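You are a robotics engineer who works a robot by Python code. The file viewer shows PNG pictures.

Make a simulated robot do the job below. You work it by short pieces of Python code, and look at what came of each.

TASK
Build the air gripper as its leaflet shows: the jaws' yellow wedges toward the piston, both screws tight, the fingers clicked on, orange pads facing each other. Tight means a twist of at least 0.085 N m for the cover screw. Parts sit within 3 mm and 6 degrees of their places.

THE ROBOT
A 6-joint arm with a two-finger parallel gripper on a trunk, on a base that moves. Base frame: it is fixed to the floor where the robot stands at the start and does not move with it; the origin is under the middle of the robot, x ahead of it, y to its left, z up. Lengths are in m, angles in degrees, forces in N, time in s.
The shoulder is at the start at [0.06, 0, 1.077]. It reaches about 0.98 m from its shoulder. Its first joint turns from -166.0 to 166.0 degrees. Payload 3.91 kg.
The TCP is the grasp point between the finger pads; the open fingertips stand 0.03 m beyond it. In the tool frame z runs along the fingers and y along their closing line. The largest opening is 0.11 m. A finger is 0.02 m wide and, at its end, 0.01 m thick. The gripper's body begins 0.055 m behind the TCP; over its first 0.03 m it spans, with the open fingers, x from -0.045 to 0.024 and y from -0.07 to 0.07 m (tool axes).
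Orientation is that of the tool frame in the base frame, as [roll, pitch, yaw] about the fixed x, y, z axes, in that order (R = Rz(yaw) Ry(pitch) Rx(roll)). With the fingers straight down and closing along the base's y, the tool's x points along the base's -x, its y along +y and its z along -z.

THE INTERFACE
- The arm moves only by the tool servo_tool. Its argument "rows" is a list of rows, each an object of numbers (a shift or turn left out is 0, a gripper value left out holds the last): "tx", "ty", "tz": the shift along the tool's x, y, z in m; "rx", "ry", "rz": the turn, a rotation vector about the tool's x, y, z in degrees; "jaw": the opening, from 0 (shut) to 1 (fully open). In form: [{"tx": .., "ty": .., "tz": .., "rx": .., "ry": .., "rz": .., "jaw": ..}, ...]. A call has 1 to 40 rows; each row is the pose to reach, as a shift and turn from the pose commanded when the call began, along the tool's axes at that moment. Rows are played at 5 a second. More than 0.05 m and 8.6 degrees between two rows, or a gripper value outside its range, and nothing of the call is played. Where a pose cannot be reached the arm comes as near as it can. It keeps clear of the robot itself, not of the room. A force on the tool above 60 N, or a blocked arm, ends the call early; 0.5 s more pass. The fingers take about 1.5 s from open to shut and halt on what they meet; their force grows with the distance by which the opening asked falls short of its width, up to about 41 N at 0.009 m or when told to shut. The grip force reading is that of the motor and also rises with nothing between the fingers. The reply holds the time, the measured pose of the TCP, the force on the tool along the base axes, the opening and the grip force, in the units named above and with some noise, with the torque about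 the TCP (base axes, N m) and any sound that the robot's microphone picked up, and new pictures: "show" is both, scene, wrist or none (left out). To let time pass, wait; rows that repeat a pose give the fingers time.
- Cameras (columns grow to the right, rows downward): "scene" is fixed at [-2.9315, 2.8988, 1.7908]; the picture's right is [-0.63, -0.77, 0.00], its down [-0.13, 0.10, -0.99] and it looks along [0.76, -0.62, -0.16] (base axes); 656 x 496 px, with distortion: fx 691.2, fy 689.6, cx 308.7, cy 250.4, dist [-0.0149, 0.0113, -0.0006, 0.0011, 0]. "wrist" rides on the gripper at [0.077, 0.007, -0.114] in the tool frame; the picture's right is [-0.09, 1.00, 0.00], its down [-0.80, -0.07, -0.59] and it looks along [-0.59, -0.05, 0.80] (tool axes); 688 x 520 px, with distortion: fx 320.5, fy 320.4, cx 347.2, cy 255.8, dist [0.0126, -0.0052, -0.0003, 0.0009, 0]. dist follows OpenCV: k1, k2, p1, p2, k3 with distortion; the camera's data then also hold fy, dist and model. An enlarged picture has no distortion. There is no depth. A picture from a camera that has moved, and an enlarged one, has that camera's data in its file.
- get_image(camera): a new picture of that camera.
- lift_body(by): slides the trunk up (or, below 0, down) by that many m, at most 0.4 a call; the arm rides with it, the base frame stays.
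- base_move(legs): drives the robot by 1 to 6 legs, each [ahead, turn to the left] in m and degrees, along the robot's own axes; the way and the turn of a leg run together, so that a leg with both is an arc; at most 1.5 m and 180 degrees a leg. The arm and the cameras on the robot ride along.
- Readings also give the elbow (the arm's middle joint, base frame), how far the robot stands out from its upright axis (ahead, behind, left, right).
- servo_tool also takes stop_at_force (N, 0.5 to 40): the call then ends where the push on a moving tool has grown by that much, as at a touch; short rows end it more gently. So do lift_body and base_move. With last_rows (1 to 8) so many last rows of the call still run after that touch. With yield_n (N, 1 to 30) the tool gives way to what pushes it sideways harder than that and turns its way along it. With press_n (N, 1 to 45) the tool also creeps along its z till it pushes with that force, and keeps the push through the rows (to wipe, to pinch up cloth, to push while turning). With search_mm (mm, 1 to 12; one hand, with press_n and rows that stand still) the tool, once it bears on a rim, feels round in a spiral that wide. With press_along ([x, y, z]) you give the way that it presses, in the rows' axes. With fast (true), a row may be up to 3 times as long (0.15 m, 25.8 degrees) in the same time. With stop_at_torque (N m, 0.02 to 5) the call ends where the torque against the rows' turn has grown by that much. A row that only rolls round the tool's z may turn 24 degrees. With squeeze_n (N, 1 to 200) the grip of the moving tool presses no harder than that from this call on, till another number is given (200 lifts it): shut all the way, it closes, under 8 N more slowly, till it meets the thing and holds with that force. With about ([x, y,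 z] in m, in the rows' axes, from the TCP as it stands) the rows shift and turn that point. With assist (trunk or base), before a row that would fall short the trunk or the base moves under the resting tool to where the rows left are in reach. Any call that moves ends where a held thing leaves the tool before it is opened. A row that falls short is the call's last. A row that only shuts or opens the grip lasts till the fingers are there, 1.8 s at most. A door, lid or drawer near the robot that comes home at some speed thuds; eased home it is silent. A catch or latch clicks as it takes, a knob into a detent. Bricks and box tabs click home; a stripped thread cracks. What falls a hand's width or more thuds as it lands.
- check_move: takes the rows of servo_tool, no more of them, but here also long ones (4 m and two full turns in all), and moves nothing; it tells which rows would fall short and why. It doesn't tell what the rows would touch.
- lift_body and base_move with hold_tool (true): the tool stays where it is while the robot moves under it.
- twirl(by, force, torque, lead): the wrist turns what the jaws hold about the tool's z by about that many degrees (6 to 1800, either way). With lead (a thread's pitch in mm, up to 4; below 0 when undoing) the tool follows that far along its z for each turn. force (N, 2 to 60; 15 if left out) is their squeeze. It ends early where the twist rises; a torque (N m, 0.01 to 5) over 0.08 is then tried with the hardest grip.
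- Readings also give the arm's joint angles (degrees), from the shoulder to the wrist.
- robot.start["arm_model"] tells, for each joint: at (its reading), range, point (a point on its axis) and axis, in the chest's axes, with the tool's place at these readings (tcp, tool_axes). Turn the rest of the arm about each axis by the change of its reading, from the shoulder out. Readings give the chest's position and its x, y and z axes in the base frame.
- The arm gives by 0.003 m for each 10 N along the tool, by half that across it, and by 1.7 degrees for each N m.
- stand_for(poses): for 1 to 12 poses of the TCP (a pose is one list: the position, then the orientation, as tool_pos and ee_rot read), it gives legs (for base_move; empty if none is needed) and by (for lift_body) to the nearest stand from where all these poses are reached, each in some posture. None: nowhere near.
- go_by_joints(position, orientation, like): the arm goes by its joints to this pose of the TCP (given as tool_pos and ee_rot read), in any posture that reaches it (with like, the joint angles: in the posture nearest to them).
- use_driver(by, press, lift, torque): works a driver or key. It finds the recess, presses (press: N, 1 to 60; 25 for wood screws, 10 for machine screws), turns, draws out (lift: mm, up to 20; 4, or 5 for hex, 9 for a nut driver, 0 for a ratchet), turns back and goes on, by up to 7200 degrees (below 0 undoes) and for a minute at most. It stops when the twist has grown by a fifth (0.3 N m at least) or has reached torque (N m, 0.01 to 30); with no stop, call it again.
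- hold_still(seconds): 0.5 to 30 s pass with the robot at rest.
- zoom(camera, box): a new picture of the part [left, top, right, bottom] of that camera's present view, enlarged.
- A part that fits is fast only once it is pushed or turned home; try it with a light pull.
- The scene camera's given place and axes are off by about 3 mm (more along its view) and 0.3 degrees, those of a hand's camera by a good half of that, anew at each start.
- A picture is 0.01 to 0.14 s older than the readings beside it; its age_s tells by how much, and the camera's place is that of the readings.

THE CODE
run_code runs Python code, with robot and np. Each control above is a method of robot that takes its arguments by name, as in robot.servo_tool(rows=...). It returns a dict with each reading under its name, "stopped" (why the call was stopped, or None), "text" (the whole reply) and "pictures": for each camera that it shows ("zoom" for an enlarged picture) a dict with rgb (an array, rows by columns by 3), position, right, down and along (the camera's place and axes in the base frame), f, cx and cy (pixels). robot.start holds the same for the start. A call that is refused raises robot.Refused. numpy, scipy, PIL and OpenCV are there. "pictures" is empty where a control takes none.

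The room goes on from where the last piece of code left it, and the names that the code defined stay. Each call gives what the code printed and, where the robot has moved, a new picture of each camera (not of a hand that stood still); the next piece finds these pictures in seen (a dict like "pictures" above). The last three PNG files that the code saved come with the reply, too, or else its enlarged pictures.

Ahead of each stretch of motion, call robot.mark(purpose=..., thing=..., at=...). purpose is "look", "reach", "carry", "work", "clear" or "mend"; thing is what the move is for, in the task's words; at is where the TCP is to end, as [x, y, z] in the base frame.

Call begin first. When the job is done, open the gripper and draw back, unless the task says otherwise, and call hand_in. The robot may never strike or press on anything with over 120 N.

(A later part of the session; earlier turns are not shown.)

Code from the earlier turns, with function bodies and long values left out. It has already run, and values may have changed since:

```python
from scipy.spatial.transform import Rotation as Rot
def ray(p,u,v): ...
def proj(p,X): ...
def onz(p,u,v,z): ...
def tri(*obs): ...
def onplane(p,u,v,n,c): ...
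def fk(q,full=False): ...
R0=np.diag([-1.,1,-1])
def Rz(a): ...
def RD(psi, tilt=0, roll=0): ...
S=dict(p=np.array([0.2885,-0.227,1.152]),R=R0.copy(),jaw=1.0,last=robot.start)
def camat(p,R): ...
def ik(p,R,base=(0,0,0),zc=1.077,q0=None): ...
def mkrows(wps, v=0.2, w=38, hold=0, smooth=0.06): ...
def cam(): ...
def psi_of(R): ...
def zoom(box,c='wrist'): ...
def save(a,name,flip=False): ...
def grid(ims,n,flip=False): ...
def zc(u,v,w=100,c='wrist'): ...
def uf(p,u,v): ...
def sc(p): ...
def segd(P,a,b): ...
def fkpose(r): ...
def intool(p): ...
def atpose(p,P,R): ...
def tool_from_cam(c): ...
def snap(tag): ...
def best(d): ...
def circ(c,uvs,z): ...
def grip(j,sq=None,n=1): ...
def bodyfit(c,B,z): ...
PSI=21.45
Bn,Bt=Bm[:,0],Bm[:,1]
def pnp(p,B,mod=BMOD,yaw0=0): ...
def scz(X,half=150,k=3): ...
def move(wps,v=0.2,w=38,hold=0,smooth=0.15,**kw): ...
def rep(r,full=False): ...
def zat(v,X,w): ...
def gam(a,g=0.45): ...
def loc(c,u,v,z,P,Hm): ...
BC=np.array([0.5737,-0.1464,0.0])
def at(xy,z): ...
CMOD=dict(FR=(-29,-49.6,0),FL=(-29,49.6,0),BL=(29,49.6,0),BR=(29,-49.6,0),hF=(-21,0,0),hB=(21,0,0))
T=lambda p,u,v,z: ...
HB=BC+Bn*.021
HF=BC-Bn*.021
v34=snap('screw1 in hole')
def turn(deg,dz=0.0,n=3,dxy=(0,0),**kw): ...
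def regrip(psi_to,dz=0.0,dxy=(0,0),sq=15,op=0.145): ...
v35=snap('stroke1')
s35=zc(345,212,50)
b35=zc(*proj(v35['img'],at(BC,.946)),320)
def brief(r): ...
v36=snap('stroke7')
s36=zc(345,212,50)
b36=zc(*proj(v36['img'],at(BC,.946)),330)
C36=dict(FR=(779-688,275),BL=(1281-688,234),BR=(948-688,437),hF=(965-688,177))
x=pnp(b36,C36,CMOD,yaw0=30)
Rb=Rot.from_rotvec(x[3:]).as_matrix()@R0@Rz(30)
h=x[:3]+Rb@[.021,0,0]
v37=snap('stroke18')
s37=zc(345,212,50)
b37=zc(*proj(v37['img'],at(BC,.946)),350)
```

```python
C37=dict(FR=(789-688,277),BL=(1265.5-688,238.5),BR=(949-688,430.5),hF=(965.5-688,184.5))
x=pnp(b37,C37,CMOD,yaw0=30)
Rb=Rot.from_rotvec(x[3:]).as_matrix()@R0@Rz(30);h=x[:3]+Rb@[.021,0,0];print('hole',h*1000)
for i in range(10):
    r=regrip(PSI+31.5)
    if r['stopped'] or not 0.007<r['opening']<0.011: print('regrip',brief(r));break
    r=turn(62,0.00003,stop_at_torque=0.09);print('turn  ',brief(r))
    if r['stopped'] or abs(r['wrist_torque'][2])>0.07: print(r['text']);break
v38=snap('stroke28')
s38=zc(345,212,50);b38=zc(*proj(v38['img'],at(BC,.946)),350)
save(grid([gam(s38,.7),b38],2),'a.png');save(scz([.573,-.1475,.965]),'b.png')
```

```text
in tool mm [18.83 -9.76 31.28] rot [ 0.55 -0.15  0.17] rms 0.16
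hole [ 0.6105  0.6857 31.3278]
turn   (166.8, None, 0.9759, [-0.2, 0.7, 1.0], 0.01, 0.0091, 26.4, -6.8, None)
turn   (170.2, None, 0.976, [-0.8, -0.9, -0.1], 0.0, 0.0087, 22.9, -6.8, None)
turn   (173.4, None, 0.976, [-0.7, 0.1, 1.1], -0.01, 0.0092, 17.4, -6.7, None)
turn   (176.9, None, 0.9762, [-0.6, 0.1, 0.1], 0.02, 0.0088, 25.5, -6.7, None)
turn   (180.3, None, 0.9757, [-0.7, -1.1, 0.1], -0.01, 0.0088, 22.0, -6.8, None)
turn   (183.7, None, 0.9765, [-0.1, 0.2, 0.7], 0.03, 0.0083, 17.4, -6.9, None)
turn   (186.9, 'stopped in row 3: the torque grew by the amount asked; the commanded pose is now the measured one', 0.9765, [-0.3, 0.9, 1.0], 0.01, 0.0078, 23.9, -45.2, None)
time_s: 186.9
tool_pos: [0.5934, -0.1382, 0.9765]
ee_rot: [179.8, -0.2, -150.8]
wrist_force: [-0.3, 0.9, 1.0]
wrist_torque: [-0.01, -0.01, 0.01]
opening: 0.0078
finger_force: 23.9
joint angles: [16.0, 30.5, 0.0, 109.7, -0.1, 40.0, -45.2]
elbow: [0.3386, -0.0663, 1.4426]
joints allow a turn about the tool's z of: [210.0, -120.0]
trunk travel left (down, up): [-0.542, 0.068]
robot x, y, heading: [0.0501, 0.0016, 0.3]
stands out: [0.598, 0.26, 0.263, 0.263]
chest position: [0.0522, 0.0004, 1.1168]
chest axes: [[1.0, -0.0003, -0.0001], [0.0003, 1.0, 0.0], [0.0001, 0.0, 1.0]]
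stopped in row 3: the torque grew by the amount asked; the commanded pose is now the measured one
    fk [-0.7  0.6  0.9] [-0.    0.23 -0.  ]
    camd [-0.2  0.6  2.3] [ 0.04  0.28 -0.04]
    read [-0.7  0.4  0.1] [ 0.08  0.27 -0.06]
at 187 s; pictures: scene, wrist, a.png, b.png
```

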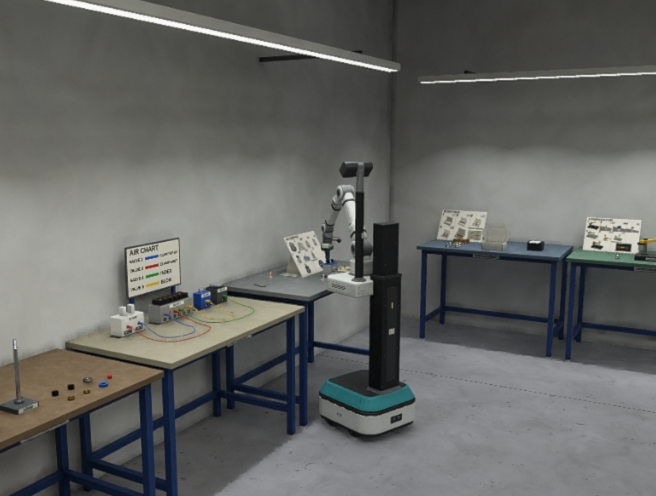

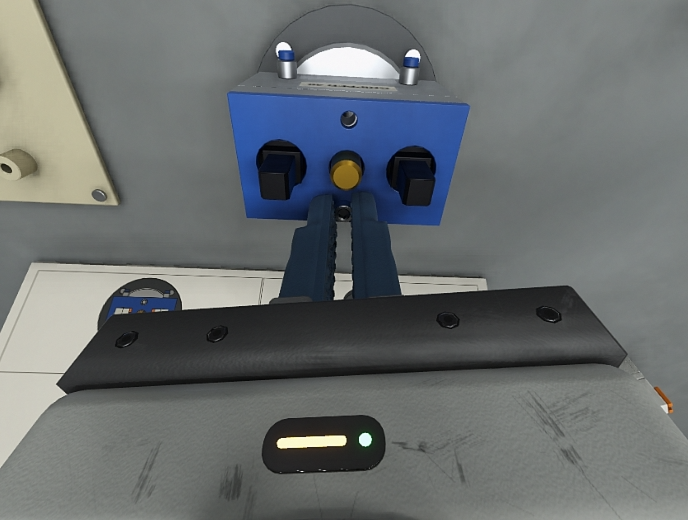

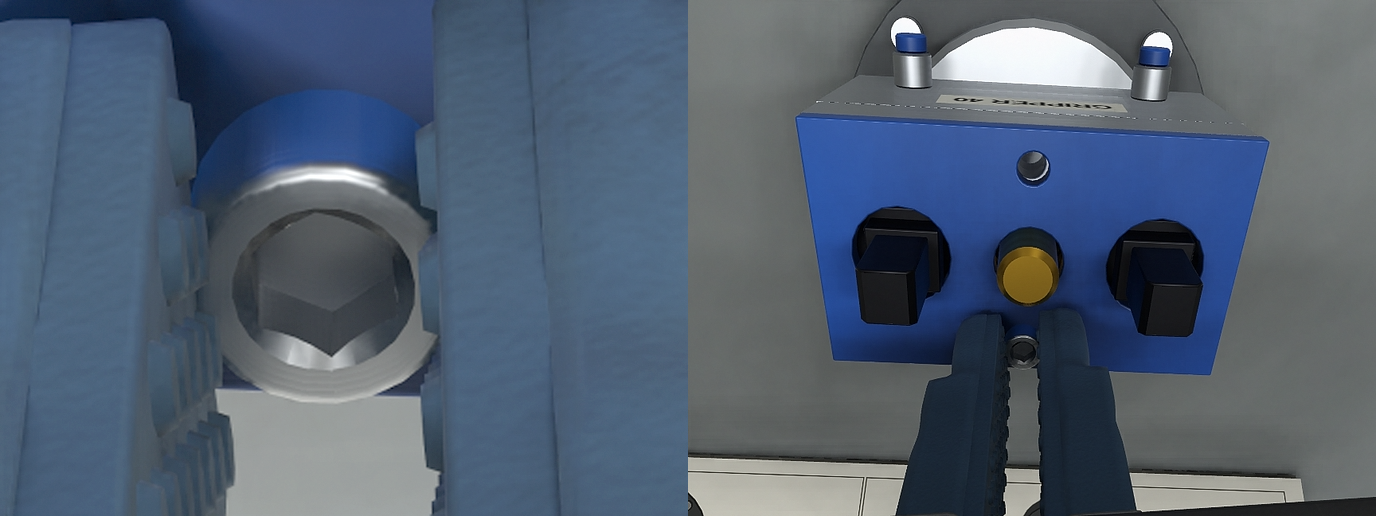

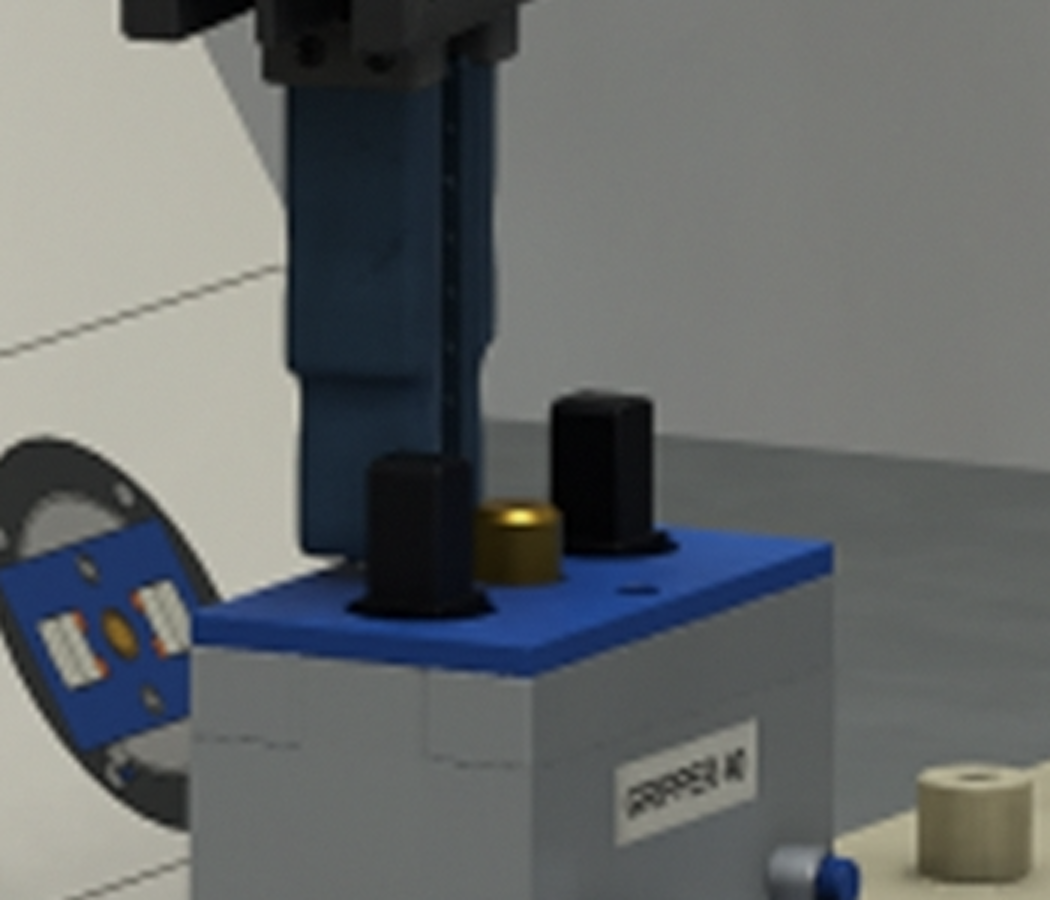

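```python
r=grip(0,40,1)
ims=[]
for i in range(11):
    if psi_of(S['R'])-3<PSI-31: break
    r=turn(3,n=1);print(brief(r),{k:v for k,v in r.items() if k not in robot.start and not k.startswith('joints')})
    ims.append(gam(zc(345,212,50),.7)[150:450,170:480])
    if r['stopped'] or r['wrist_torque'][2]>=0.15: break
save(grid(ims,4),'a.png')
```

```text
t 187.1 stopped None | pos [0.5934, -0.1382, 0.9765] F [-0.5, -0.6, 1.5] T [-0.02, -0.03, 0.03] open 0.0078 ff 23.4 q [16.0, 30.5, 0.0, 109.7, -0.1, 40.0, -45.2] cmd [ 0.5941 -0.1386  0.9764]
   {'mean force': [-0.19, 0.84, 0.89]}
(187.7, None, 0.9765, [0.1, 0.5, 0.6], 0.13, 0.0078, 24.1, -42.4, None) {}
(188.2, None, 0.9777, [-0.8, 0.5, 0.6], 0.11, 0.008, 24.2, -39.5, None) {}
(188.9, None, 0.9777, [-0.2, -0.5, 0.8], 0.13, 0.008, 24.9, -36.2, None) {}
(189.3, None, 0.9777, [1.1, 0.2, 0.7], 0.11, 0.0083, 26.2, -33.4, None) {}
(189.9, None, 0.9777, [0.9, 3.6, 0.9], 0.11, 0.0083, 25.7, -30.3, None) {}
(190.4, None, 0.9777, [-0.6, 0.8, -0.4], 0.16, 0.0085, 27.3, -27.3, None) {}
at 190 s; pictures: scene, wrist, a.png
```

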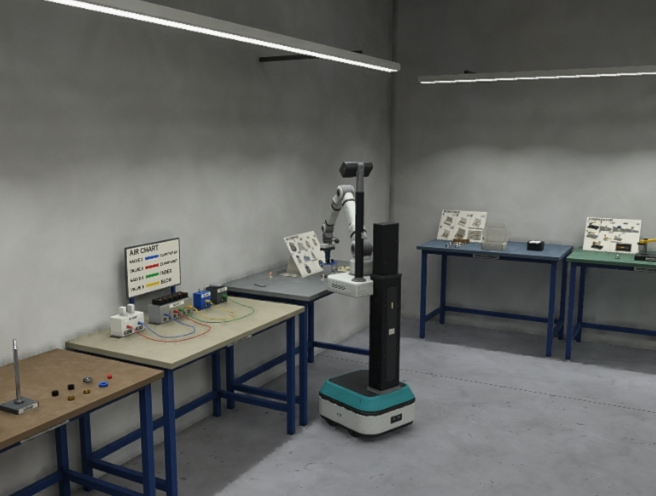

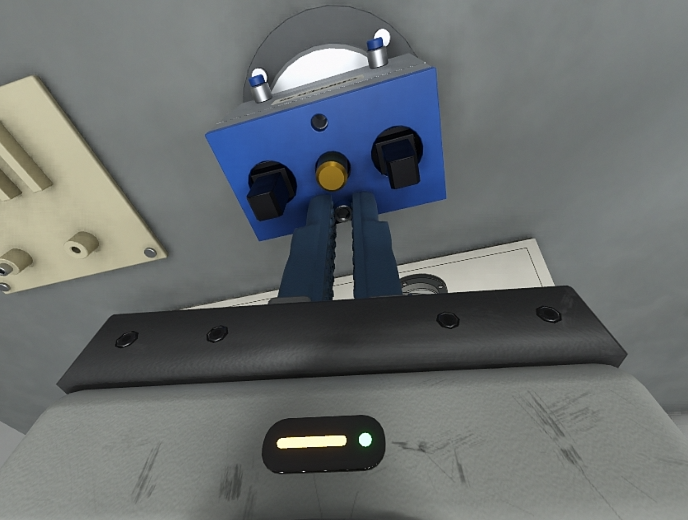

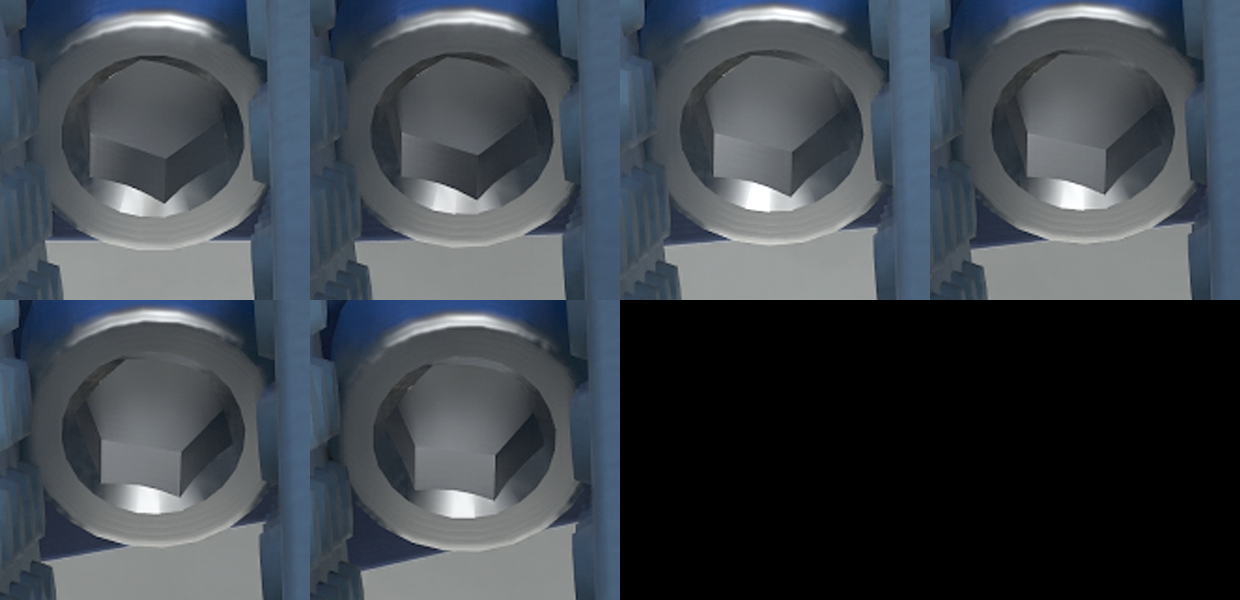

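```python
robot.mark(purpose='clear',thing='first screw',at=list(S['p']+[0,0,.04]))
r=grip(0.17,15)
v39=snap('released 1');s39=zc(345,210,60)
SC2=np.array([0.7233,-0.4157,0])
robot.mark(purpose='reach',thing='second screw',at=list(at(SC2,0.902)))
p0=S['p'].copy();pp=SC2+[0.0015,0.0002,0]
r=move([(p0+[0,0,.035],S['R'],None,.08),(p0+[0.004,-.012,.047],RD(14)),(at(pp,0.97),RD(45),0.2),(at(pp,0.92),RD(45),None,.1)],v=0.2,w=40,hold=1)
v40=snap('over screw2')
s40=zat(v40,at(SC2,.876),70);b40=zat(v40,at(HB,.95),60)
save(grid([gam(s39,.7),s40],2),'a.png');save(scz([.71,-.39,.89]),'b.png')
```

```text
t 190.9 stopped None | pos [0.5943, -0.1375, 0.9774] F [-0.5, -0.1, -0.1] T [0.0, 0.0, 0.02] open 0.0189 ff 0.0 q [16.0, 30.6, 0.0, 109.7, 0.0, 39.9, -27.3] cmd [ 0.5941 -0.1386  0.9764]
   {'mean force': [-0.33, 0.41, 0.33]}
    fk [-0.5  0.8 -0.1] [0.06 0.21 0.02]
    camd [-0.5 -0.5  1.3] [ 0.12  0.19 -0.09]
    read [0.2 1.1 1. ] [0.08 0.12 0.04]
t 194.4 stopped None | pos [0.724, -0.4151, 0.9192] F [0.6, 0.2, -0.4] T [-0.01, 0.02, -0.03] open 0.0216 ff 0.1 q [34.1, 67.7, 0.0, 45.1, -0.2, 67.4, -79.1] cmd [ 0.7248 -0.4155  0.92  ]
    fk [-0.6  0.6 -0. ] [-0.03  0.29  0.06]
    camd [-0.9 -0.5  0.8] [0.07 0.29 0.08]
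    read [-0.8  0.4 -0.8] [-0.14  0.28 -0.  ]
at 194 s; pictures: scene, wrist, a.png, b.png
```

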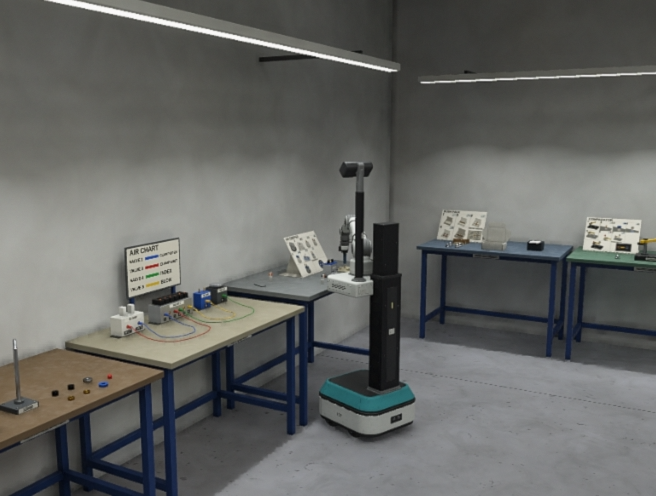

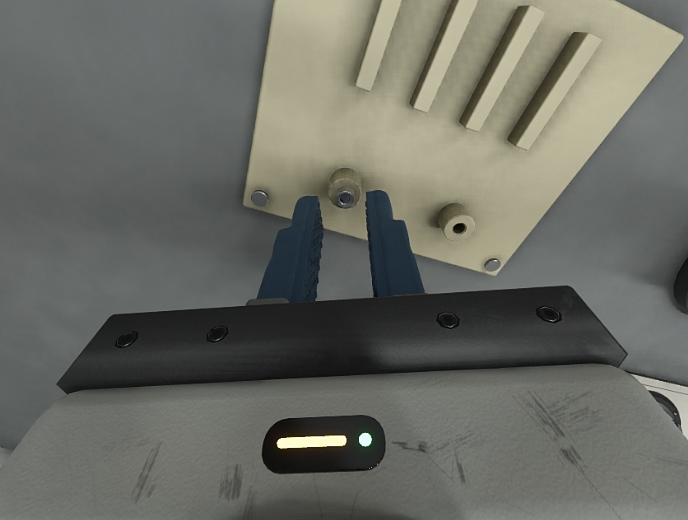

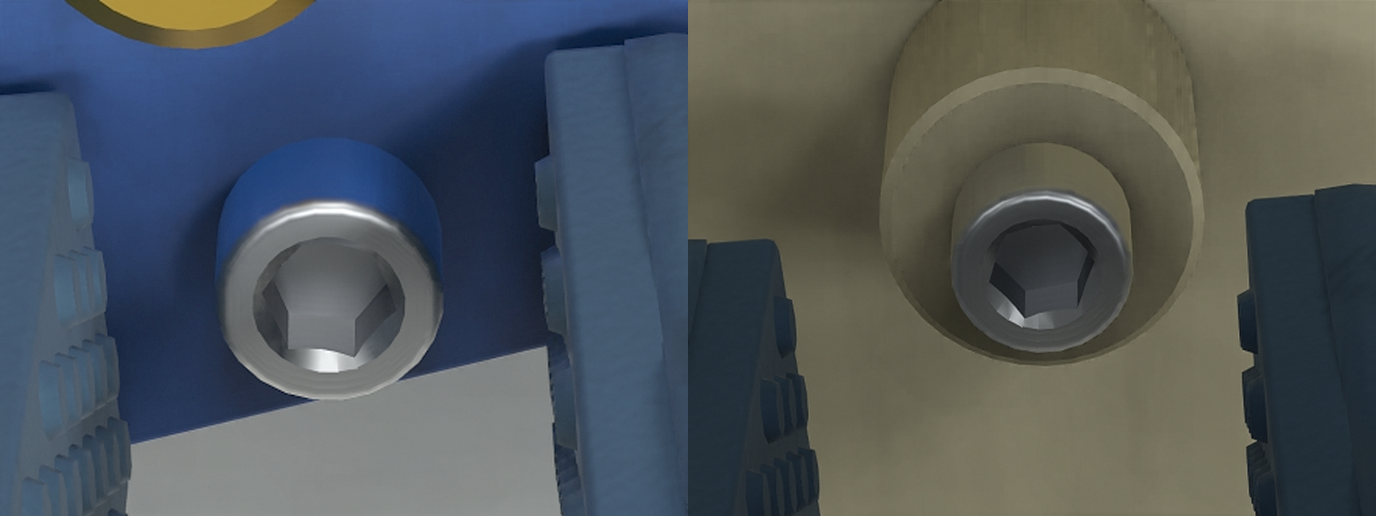

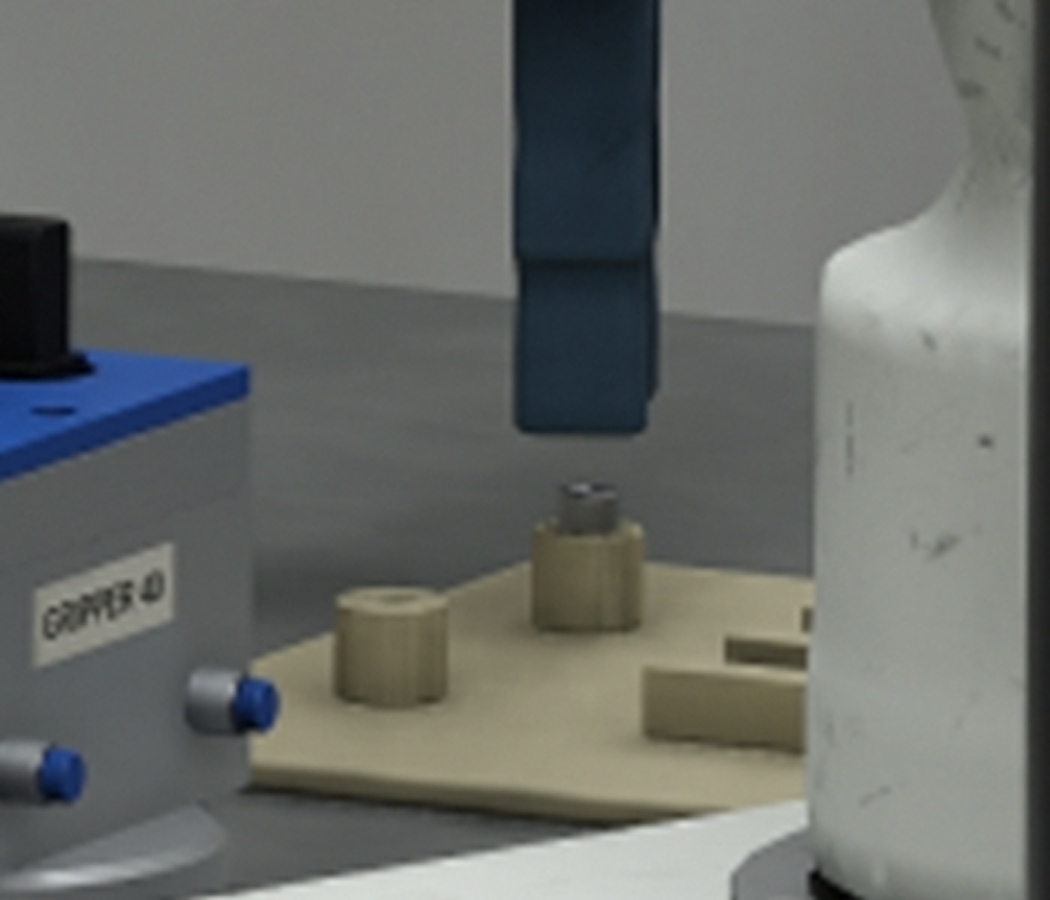

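```python
h,d=circ(intool(s40),[(950-688,271),(1133-688,270),(1041-688,189),(1042-688,352.5)],.0424);print(h,d)
assert np.abs(h[:2]).max()<.002
p=S['p']+S['R']@[h[0],h[1]*.6,0]
r=move([(p-[0,0,.0178],S['R'],0.17)],v=0.05)
r=grip(0,15,2)
assert 0.007<r['opening']<0.011
robot.mark(purpose='carry',thing='second screw',at=list(at(HF,0.98)))
p0=S['p'].copy();ph=HF+[0.0009,0.0002,0];Rs=RD(PSI+30)
r=move([(p0+[0,0,.02],S['R'],None,.04),(p0+[-.02,.025,.10],S['R']),(at(ph+[.02,-.07,0],1.035),Rs),(at(ph,1.03),Rs),(at(ph,0.992),Rs,None,0.05)],v=0.18,hold=1)
v41=snap('screw2 over hole')
s41=zc(345,203,60);b41=zc(*proj(v41['img'],at(BC,.946)),280)
save(grid([gam(s41,.7),b41],2),'a.png');save(scz([.573,-.1475,.965]),'b.png')
```

```text
[0.0005 0.0007 0.0424] 0.0098
t 195.4 stopped None | pos [0.723, -0.4155, 0.9024] F [-0.7, -0.3, 0.0] T [-0.05, -0.03, 0.0] open 0.0188 ff 0.0 q [34.2, 68.9, 0.0, 45.6, -0.2, 65.8, -79.1] cmd [ 0.7242 -0.4156  0.9022]
t 196.8 stopped None | pos [0.7233, -0.4154, 0.9021] F [0.2, 0.2, 0.6] T [-0.02, -0.02, 0.01] open 0.0088 ff 22.9 q [34.1, 69.0, 0.0, 45.3, -0.2, 66.0, -79.1] cmd [ 0.7242 -0.4156  0.9022]
   {'mean force': [-0.24, 0.1, 0.17]}
t 200.9 stopped None | pos [0.5553, -0.1539, 0.992] F [-0.2, -0.4, -0.2] T [0.0, 0.01, 0.0] open 0.0088 ff 23.3 q [19.1, 25.6, 0.0, 115.3, -0.2, 39.5, -70.3] cmd [ 0.5551 -0.1539  0.992 ]
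    fk [-0.7  0.5  1. ] [ 0.01  0.43 -0.11]
    camd [-0.3  0.1  2.6] [0.1 0.5 0. ]
    read [ 0.2 -0.   0. ] [ 0.03  0.36 -0.15]
at 201 s; pictures: scene, wrist, a.png, b.png
```

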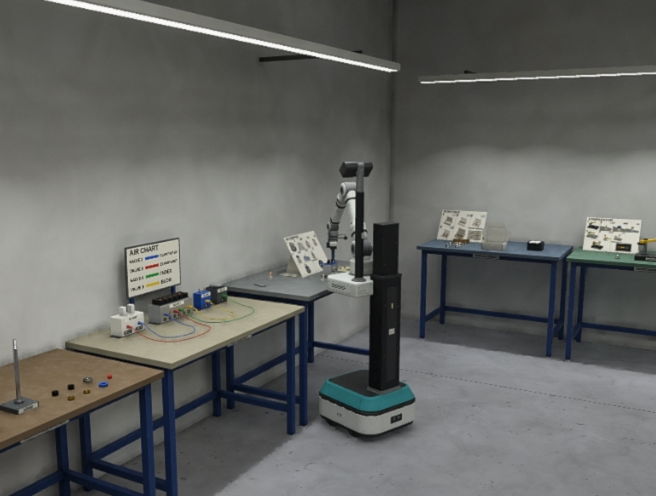

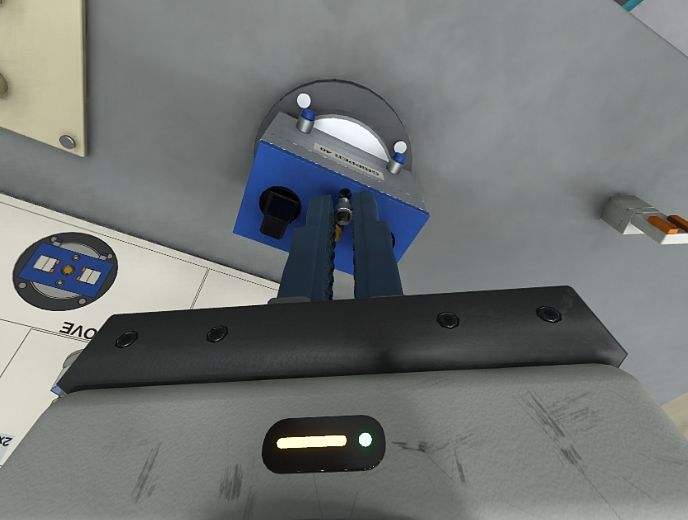

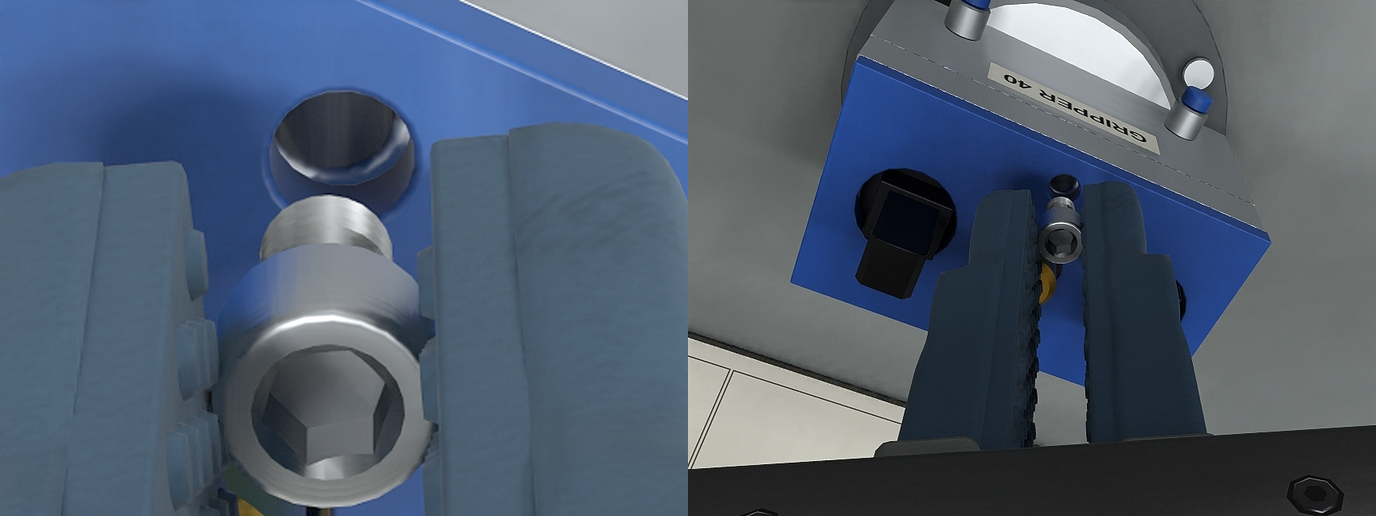

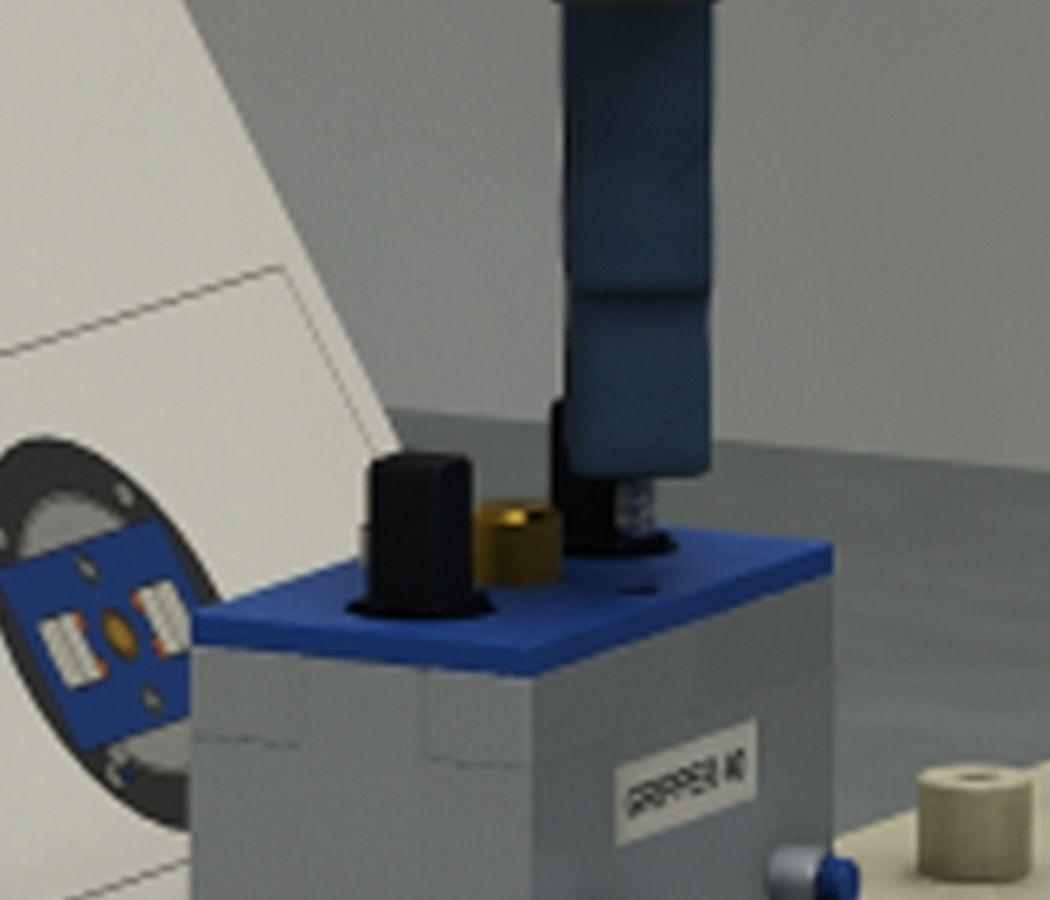

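```python
hh=circ(intool(s41),[(263,160),(420,158),(340,86),(276,202),(404,200)],.0475)[0];print('hole',hh*1000)
hd=circ(intool(s41),[(251,412),(404,412),(327,345),(329,480)],.0248)[0];print('head',hd*1000)
p=S['p']+S['R']@[0,(hh[1]-hd[1])*.8,0]
r=move([(p-[0,0,.004],S['R']),(p-[0,0,.016],S['R'])],v=0.012,stop_at_force=3)
v42=snap('screw2 in hole')
s42=zc(345,212,50);b42=zc(*proj(v42['img'],at(BC,.946)),300)
save(grid([gam(s42,.7),b42],2),'a.png');save(scz([.573,-.1475,.965]),'b.png')
```

```text
hole [ 0.7449  0.5203 47.5   ]
head [-0.1379  0.0455 24.8   ]
t 203.1 stopped stopped in row 8: the force on the tool changed by as much as was asked; the commanded pose now lies on the row's line, as far along as the tool got | pos [0.5554, -0.1529, 0.9791] F [-0.5, -0.5, 0.5] T [0.01, 0.02, -0.01] open 0.0088 ff 23.2 q [19.1, 27.0, 0.0, 115.6, -0.2, 37.8, -70.2] cmd [ 0.5548 -0.1536  0.9799]
    fk [0.  0.2 0.1] [ 0.02  0.43 -0.2 ]
    camd [-0.3 -0.4  0.7] [ 0.04  0.54 -0.19]
    read [ 0.6  0.7 -0.8] [ 0.08  0.58 -0.15]
at 203 s; pictures: scene, wrist, a.png, b.png
```

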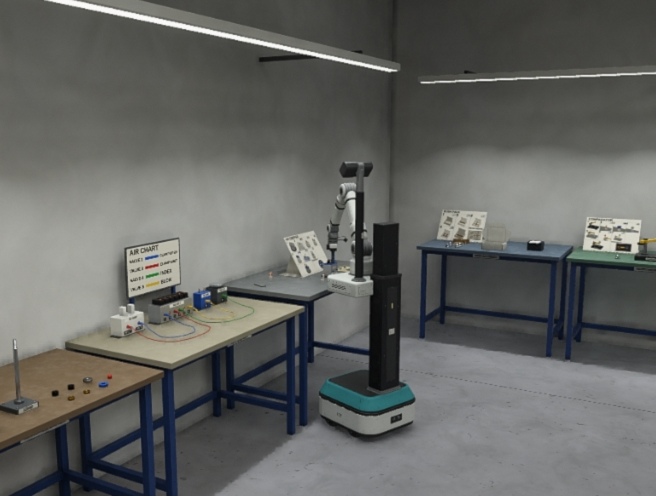

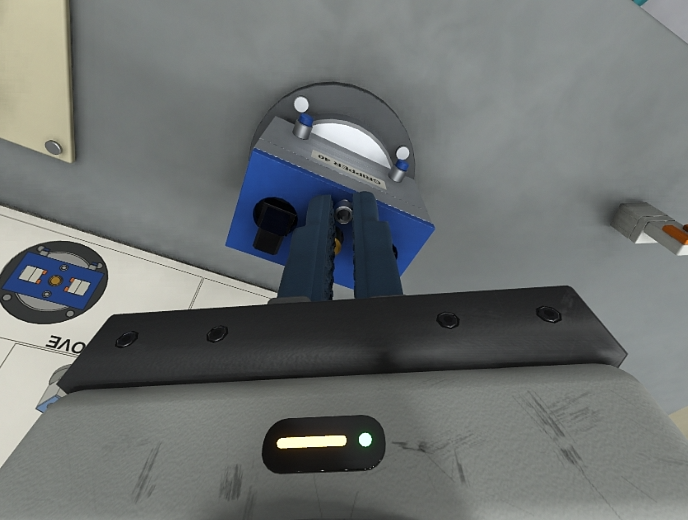

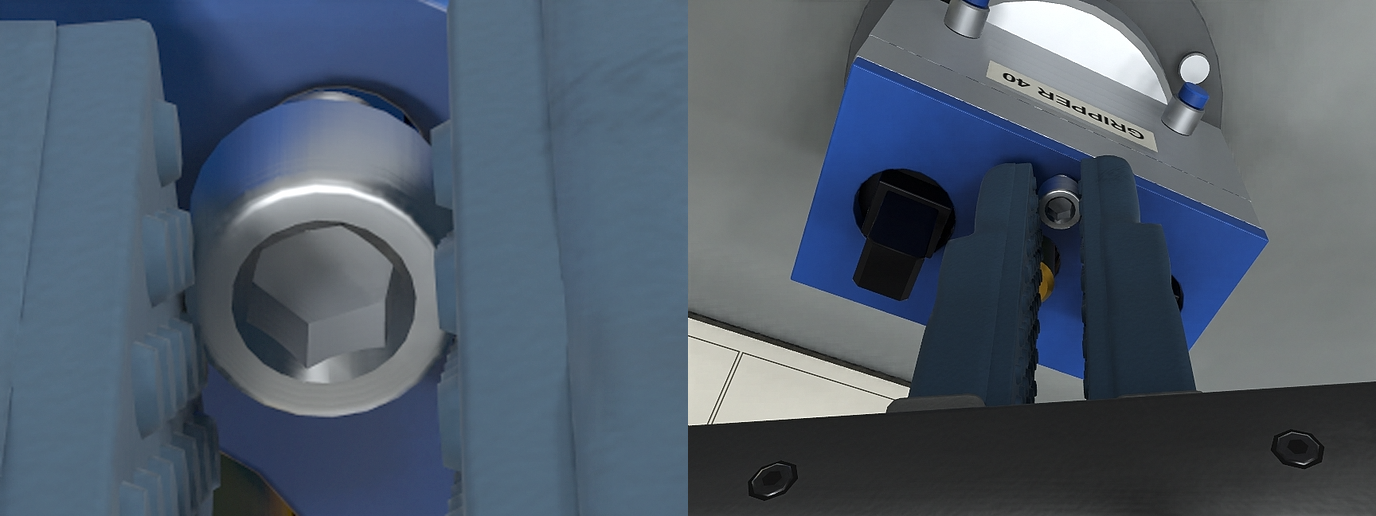

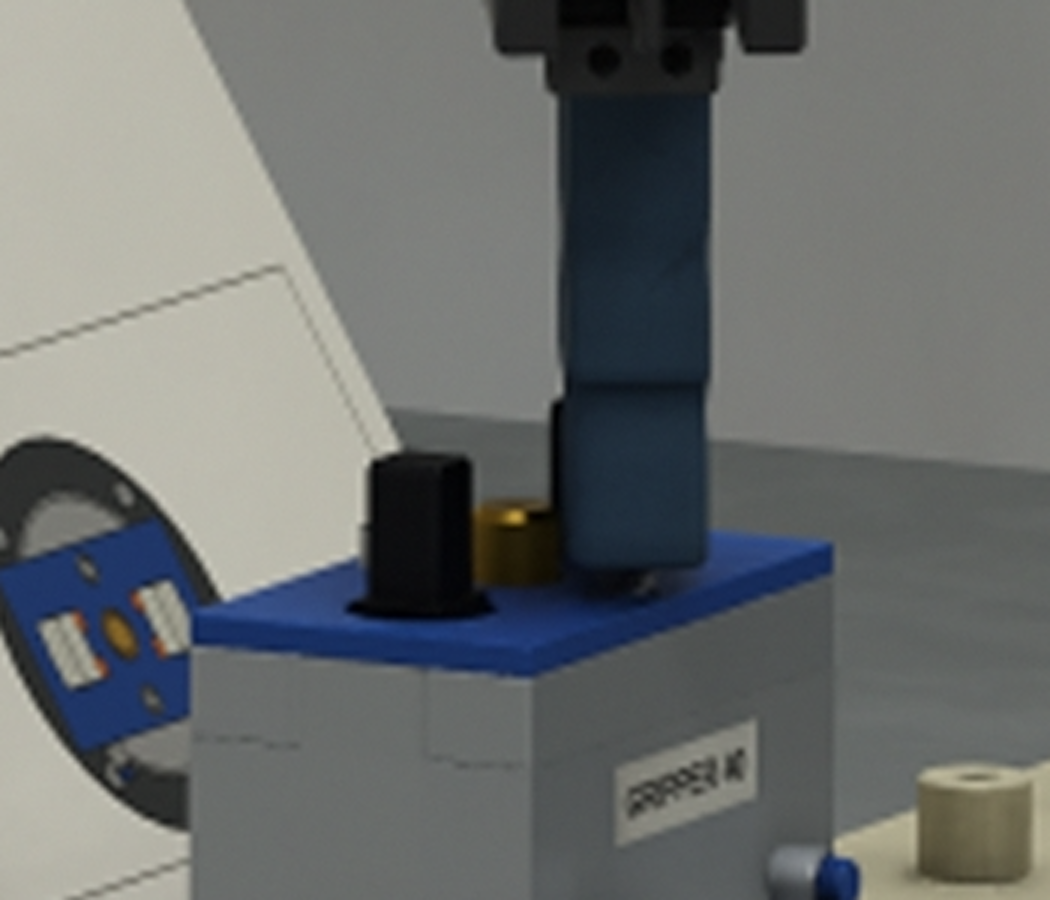

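```python
robot.mark(purpose='work',thing='second screw',at=list(at(HF,0.977)))
r=turn(60,0.00015,stop_at_torque=0.09);print('turn  ',brief(r))
for i in range(6):
    if r['stopped']: break
    r=regrip(PSI+31,dxy=-Bn[:2]*0.0002 if i==0 else (0,0))
    if r['stopped'] or not 0.007<r['opening']<0.011: print('regrip',brief(r));break
    r=turn(61,0.00015,stop_at_torque=0.09);print('turn  ',brief(r))
v43=snap('s2 stroke7')
s43=zc(345,212,50);b43=zc(*proj(v43['img'],at(BC,.946)),300)
save(grid([gam(s43,.7),b43],2),'a.png');save(scz([.573,-.1475,.965]),'b.png')
```

```text
turn   (204.2, None, 0.9789, [0.9, -2.3, 0.3], -0.01, 0.0087, 23.5, -10.2, None)
turn   (207.3, None, 0.979, [1.6, -1.5, -0.2], 0.0, 0.009, 17.2, -10.4, None)
turn   (210.9, None, 0.979, [2.4, -1.7, 0.3], 0.02, 0.0083, 25.4, -9.9, None)
turn   (214.4, None, 0.9787, [0.2, 0.0, 0.7], 0.02, 0.009, 18.3, -10.5, None)
turn   (218.6, None, 0.9784, [-1.2, 0.9, -2.6], -0.02, 0.0086, 26.1, -10.7, None)
turn   (222.2, None, 0.9804, [3.7, -0.7, 0.6], 0.0, 0.008, 19.0, -11.0, None)
turn   (225.9, None, 0.9801, [1.7, -1.4, 0.1], 0.01, 0.0081, 17.6, -10.8, None)
    fk [ 0.8 -0.3  1.5] [0.11 0.1  0.06]
    camd [0.2 0.9 2.1] [0.19 0.19 0.13]
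    read [ 0.6 -0.1  1.2] [0.21 0.07 0.05]
at 226 s; pictures: scene, wrist, a.png, b.png
```

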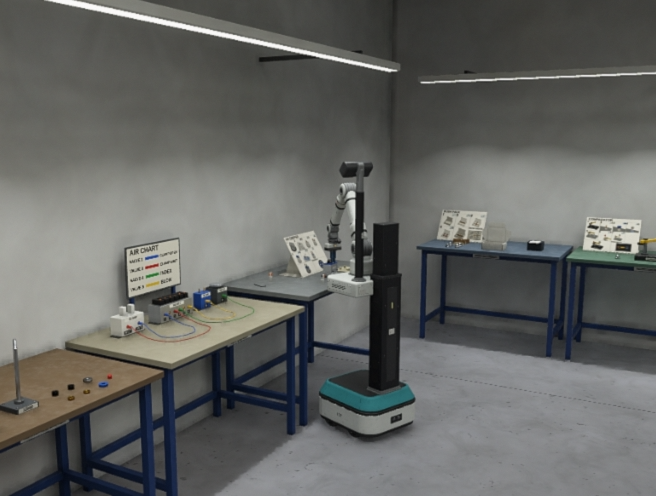

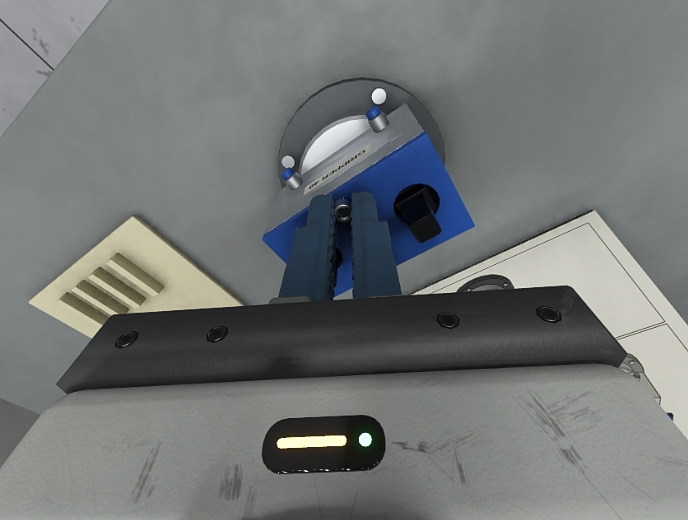

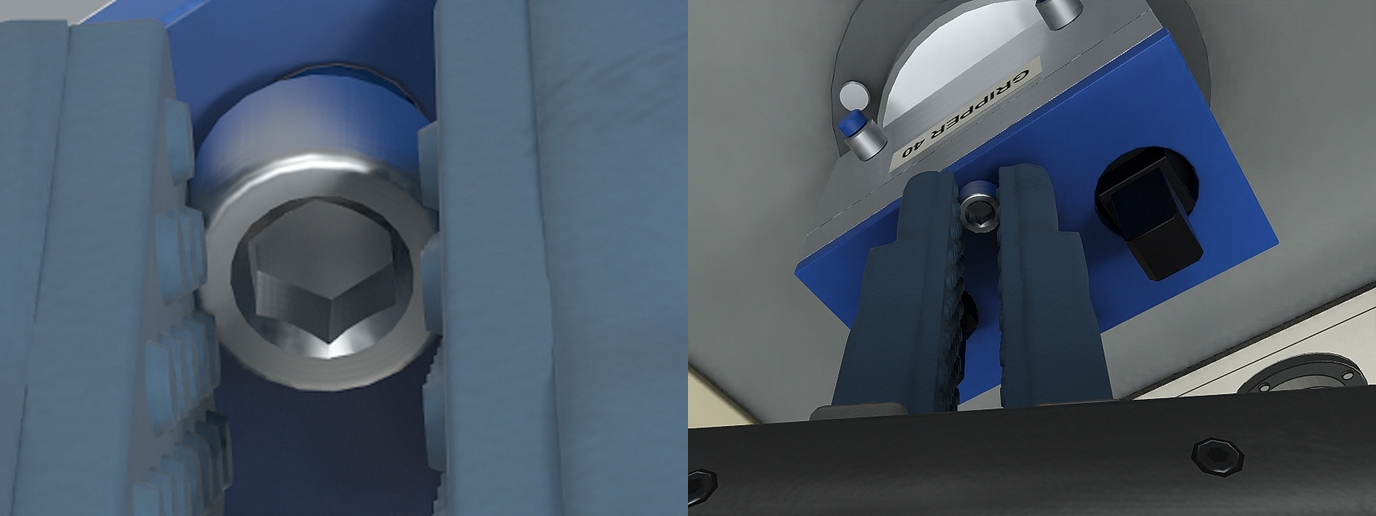

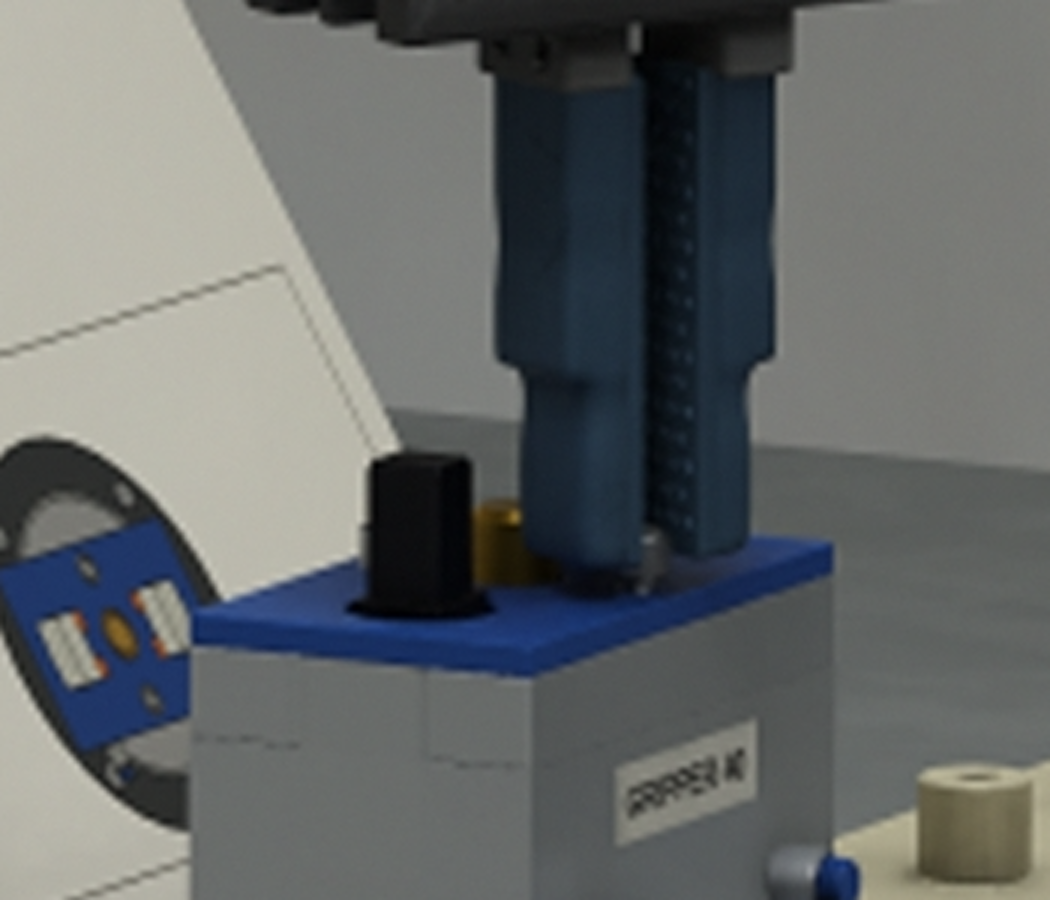

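```python
def zmeas(r): return (2*(fk(r['joint angles'])[0][2]+1.1170)+r['tool_pos'][2])/3
print([round(zmeas(v['r']),4) for v in (v34,v36,v37,v38,v42,v43)])
for i in range(21):
    zt=max(0.9783-0.00017*i,0.9763);dz=float(np.clip(0.6*(zmeas(r)-zt),-0.0003,0.001))
    if abs(dz)<0.00025: dz=0.0
    dz=min(dz,S['p'][2]-0.9757)
    r=regrip(PSI+31,dz=dz,dxy=-Bt[:2]*0.0003 if i==0 else (0,0))
    if r['stopped'] or not 0.007<r['opening']<0.011: print('regrip',brief(r));break
    r=turn(61.5,0.00015 if (zt>0.9764 and S['p'][2]>0.976) else 0,stop_at_torque=0.09);print('turn  ',brief(r),round(zmeas(r),4),S['p'][2].round(4))
    if r['stopped'] or abs(r['wrist_torque'][2])>0.07 or np.linalg.norm(r['wrist_force'])>7: break
v44=snap('s2 seated?')
s44=zc(345,212,50);b44=zc(*proj(v44['img'],at(BC,.946)),300)
save(grid([gam(s44,.7),b44],2),'a.png');save(scz([.573,-.1475,.965]),'b.png')
```

```text
[np.float64(0.9791), np.float64(0.9794), np.float64(0.9766), np.float64(0.9772), np.float64(0.98), np.float64(0.9805)]
turn   (229.0, None, 0.9791, [2.6, -1.7, -0.2], 0.02, 0.0086, 15.5, -9.9, None) 0.979 0.9777
turn   (232.8, None, 0.9784, [1.7, -2.5, -0.2], 0.06, 0.0085, 21.6, -10.0, None) 0.9782 0.977
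turn   (236.8, None, 0.9768, [4.1, 0.3, 0.5], -0.01, 0.0085, 22.9, -9.7, None) 0.978 0.9769
turn   (240.3, None, 0.9782, [-0.5, 0.6, 0.5], 0.0, 0.0085, 22.4, -10.2, None) 0.9777 0.9767
turn   (243.7, None, 0.9777, [2.6, -1.9, 0.0], 0.0, 0.0085, 22.8, -9.8, None) 0.9786 0.9766
turn   (247.4, None, 0.9785, [-0.2, 0.3, 3.8], 0.0, 0.0085, 23.0, -10.3, None) 0.9775 0.9759
turn   (251.4, None, 0.975, [-0.6, 0.5, -3.0], -0.02, 0.0086, 22.7, -10.0, None) 0.9758 0.9759
turn   (255.1, None, 0.9767, [0.4, -0.6, -1.3], 0.03, 0.0085, 27.1, -9.8, None) 0.9772 0.9761
turn   (258.4, None, 0.9784, [1.8, -2.8, 0.1], 0.0, 0.0087, 24.8, -9.5, None) 0.978 0.9759
turn   (262.3, None, 0.9766, [0.3, -0.9, 0.2], -0.02, 0.0088, 22.6, -10.1, None) 0.9769 0.9757
turn   (265.7, None, 0.9762, [2.0, -1.7, 0.5], 0.02, 0.0087, 23.0, -9.9, None) 0.9762 0.9757
turn   (269.2, None, 0.9767, [1.7, -1.6, 0.7], 0.0, 0.0088, 17.4, -10.1, None) 0.9766 0.9757
turn   (272.3, None, 0.9764, [1.8, -2.3, -0.1], 0.01, 0.0091, 17.0, -9.8, None) 0.9765 0.9757
turn   (276.5, None, 0.9758, [-1.5, 0.2, -1.9], 0.03, 0.0091, 16.8, -10.1, None) 0.9758 0.9757
turn   (280.0, None, 0.978, [2.4, -2.2, 0.1], -0.02, 0.0081, 18.1, -9.6, None) 0.9776 0.976
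turn   (283.9, None, 0.9783, [0.4, 0.4, 2.9], -0.02, 0.008, 17.3, -10.0, None) 0.9777 0.9757
turn   (287.6, None, 0.9766, [-1.0, 0.1, 0.2], 0.01, 0.0085, 18.6, -9.9, None) 0.9764 0.9757
turn   (291.1, 'stopped in row 3: the torque grew by the amount asked; the commanded pose is now the measured one', 0.9764, [-0.3, 0.6, 0.6], -0.07, 0.0085, 15.2, -35.9, None) 0.976 0.9757
    fk [-0.5  0.6 -0.2] [ 0.16  0.28 -0.  ]
    camd [-0.3  0.9  1.1] [ 0.21  0.2  -0.02]
    read [0.1 0.9 0.7] [ 0.16  0.15 -0.21]
at 291 s; pictures: scene, wrist, a.png, b.png
```

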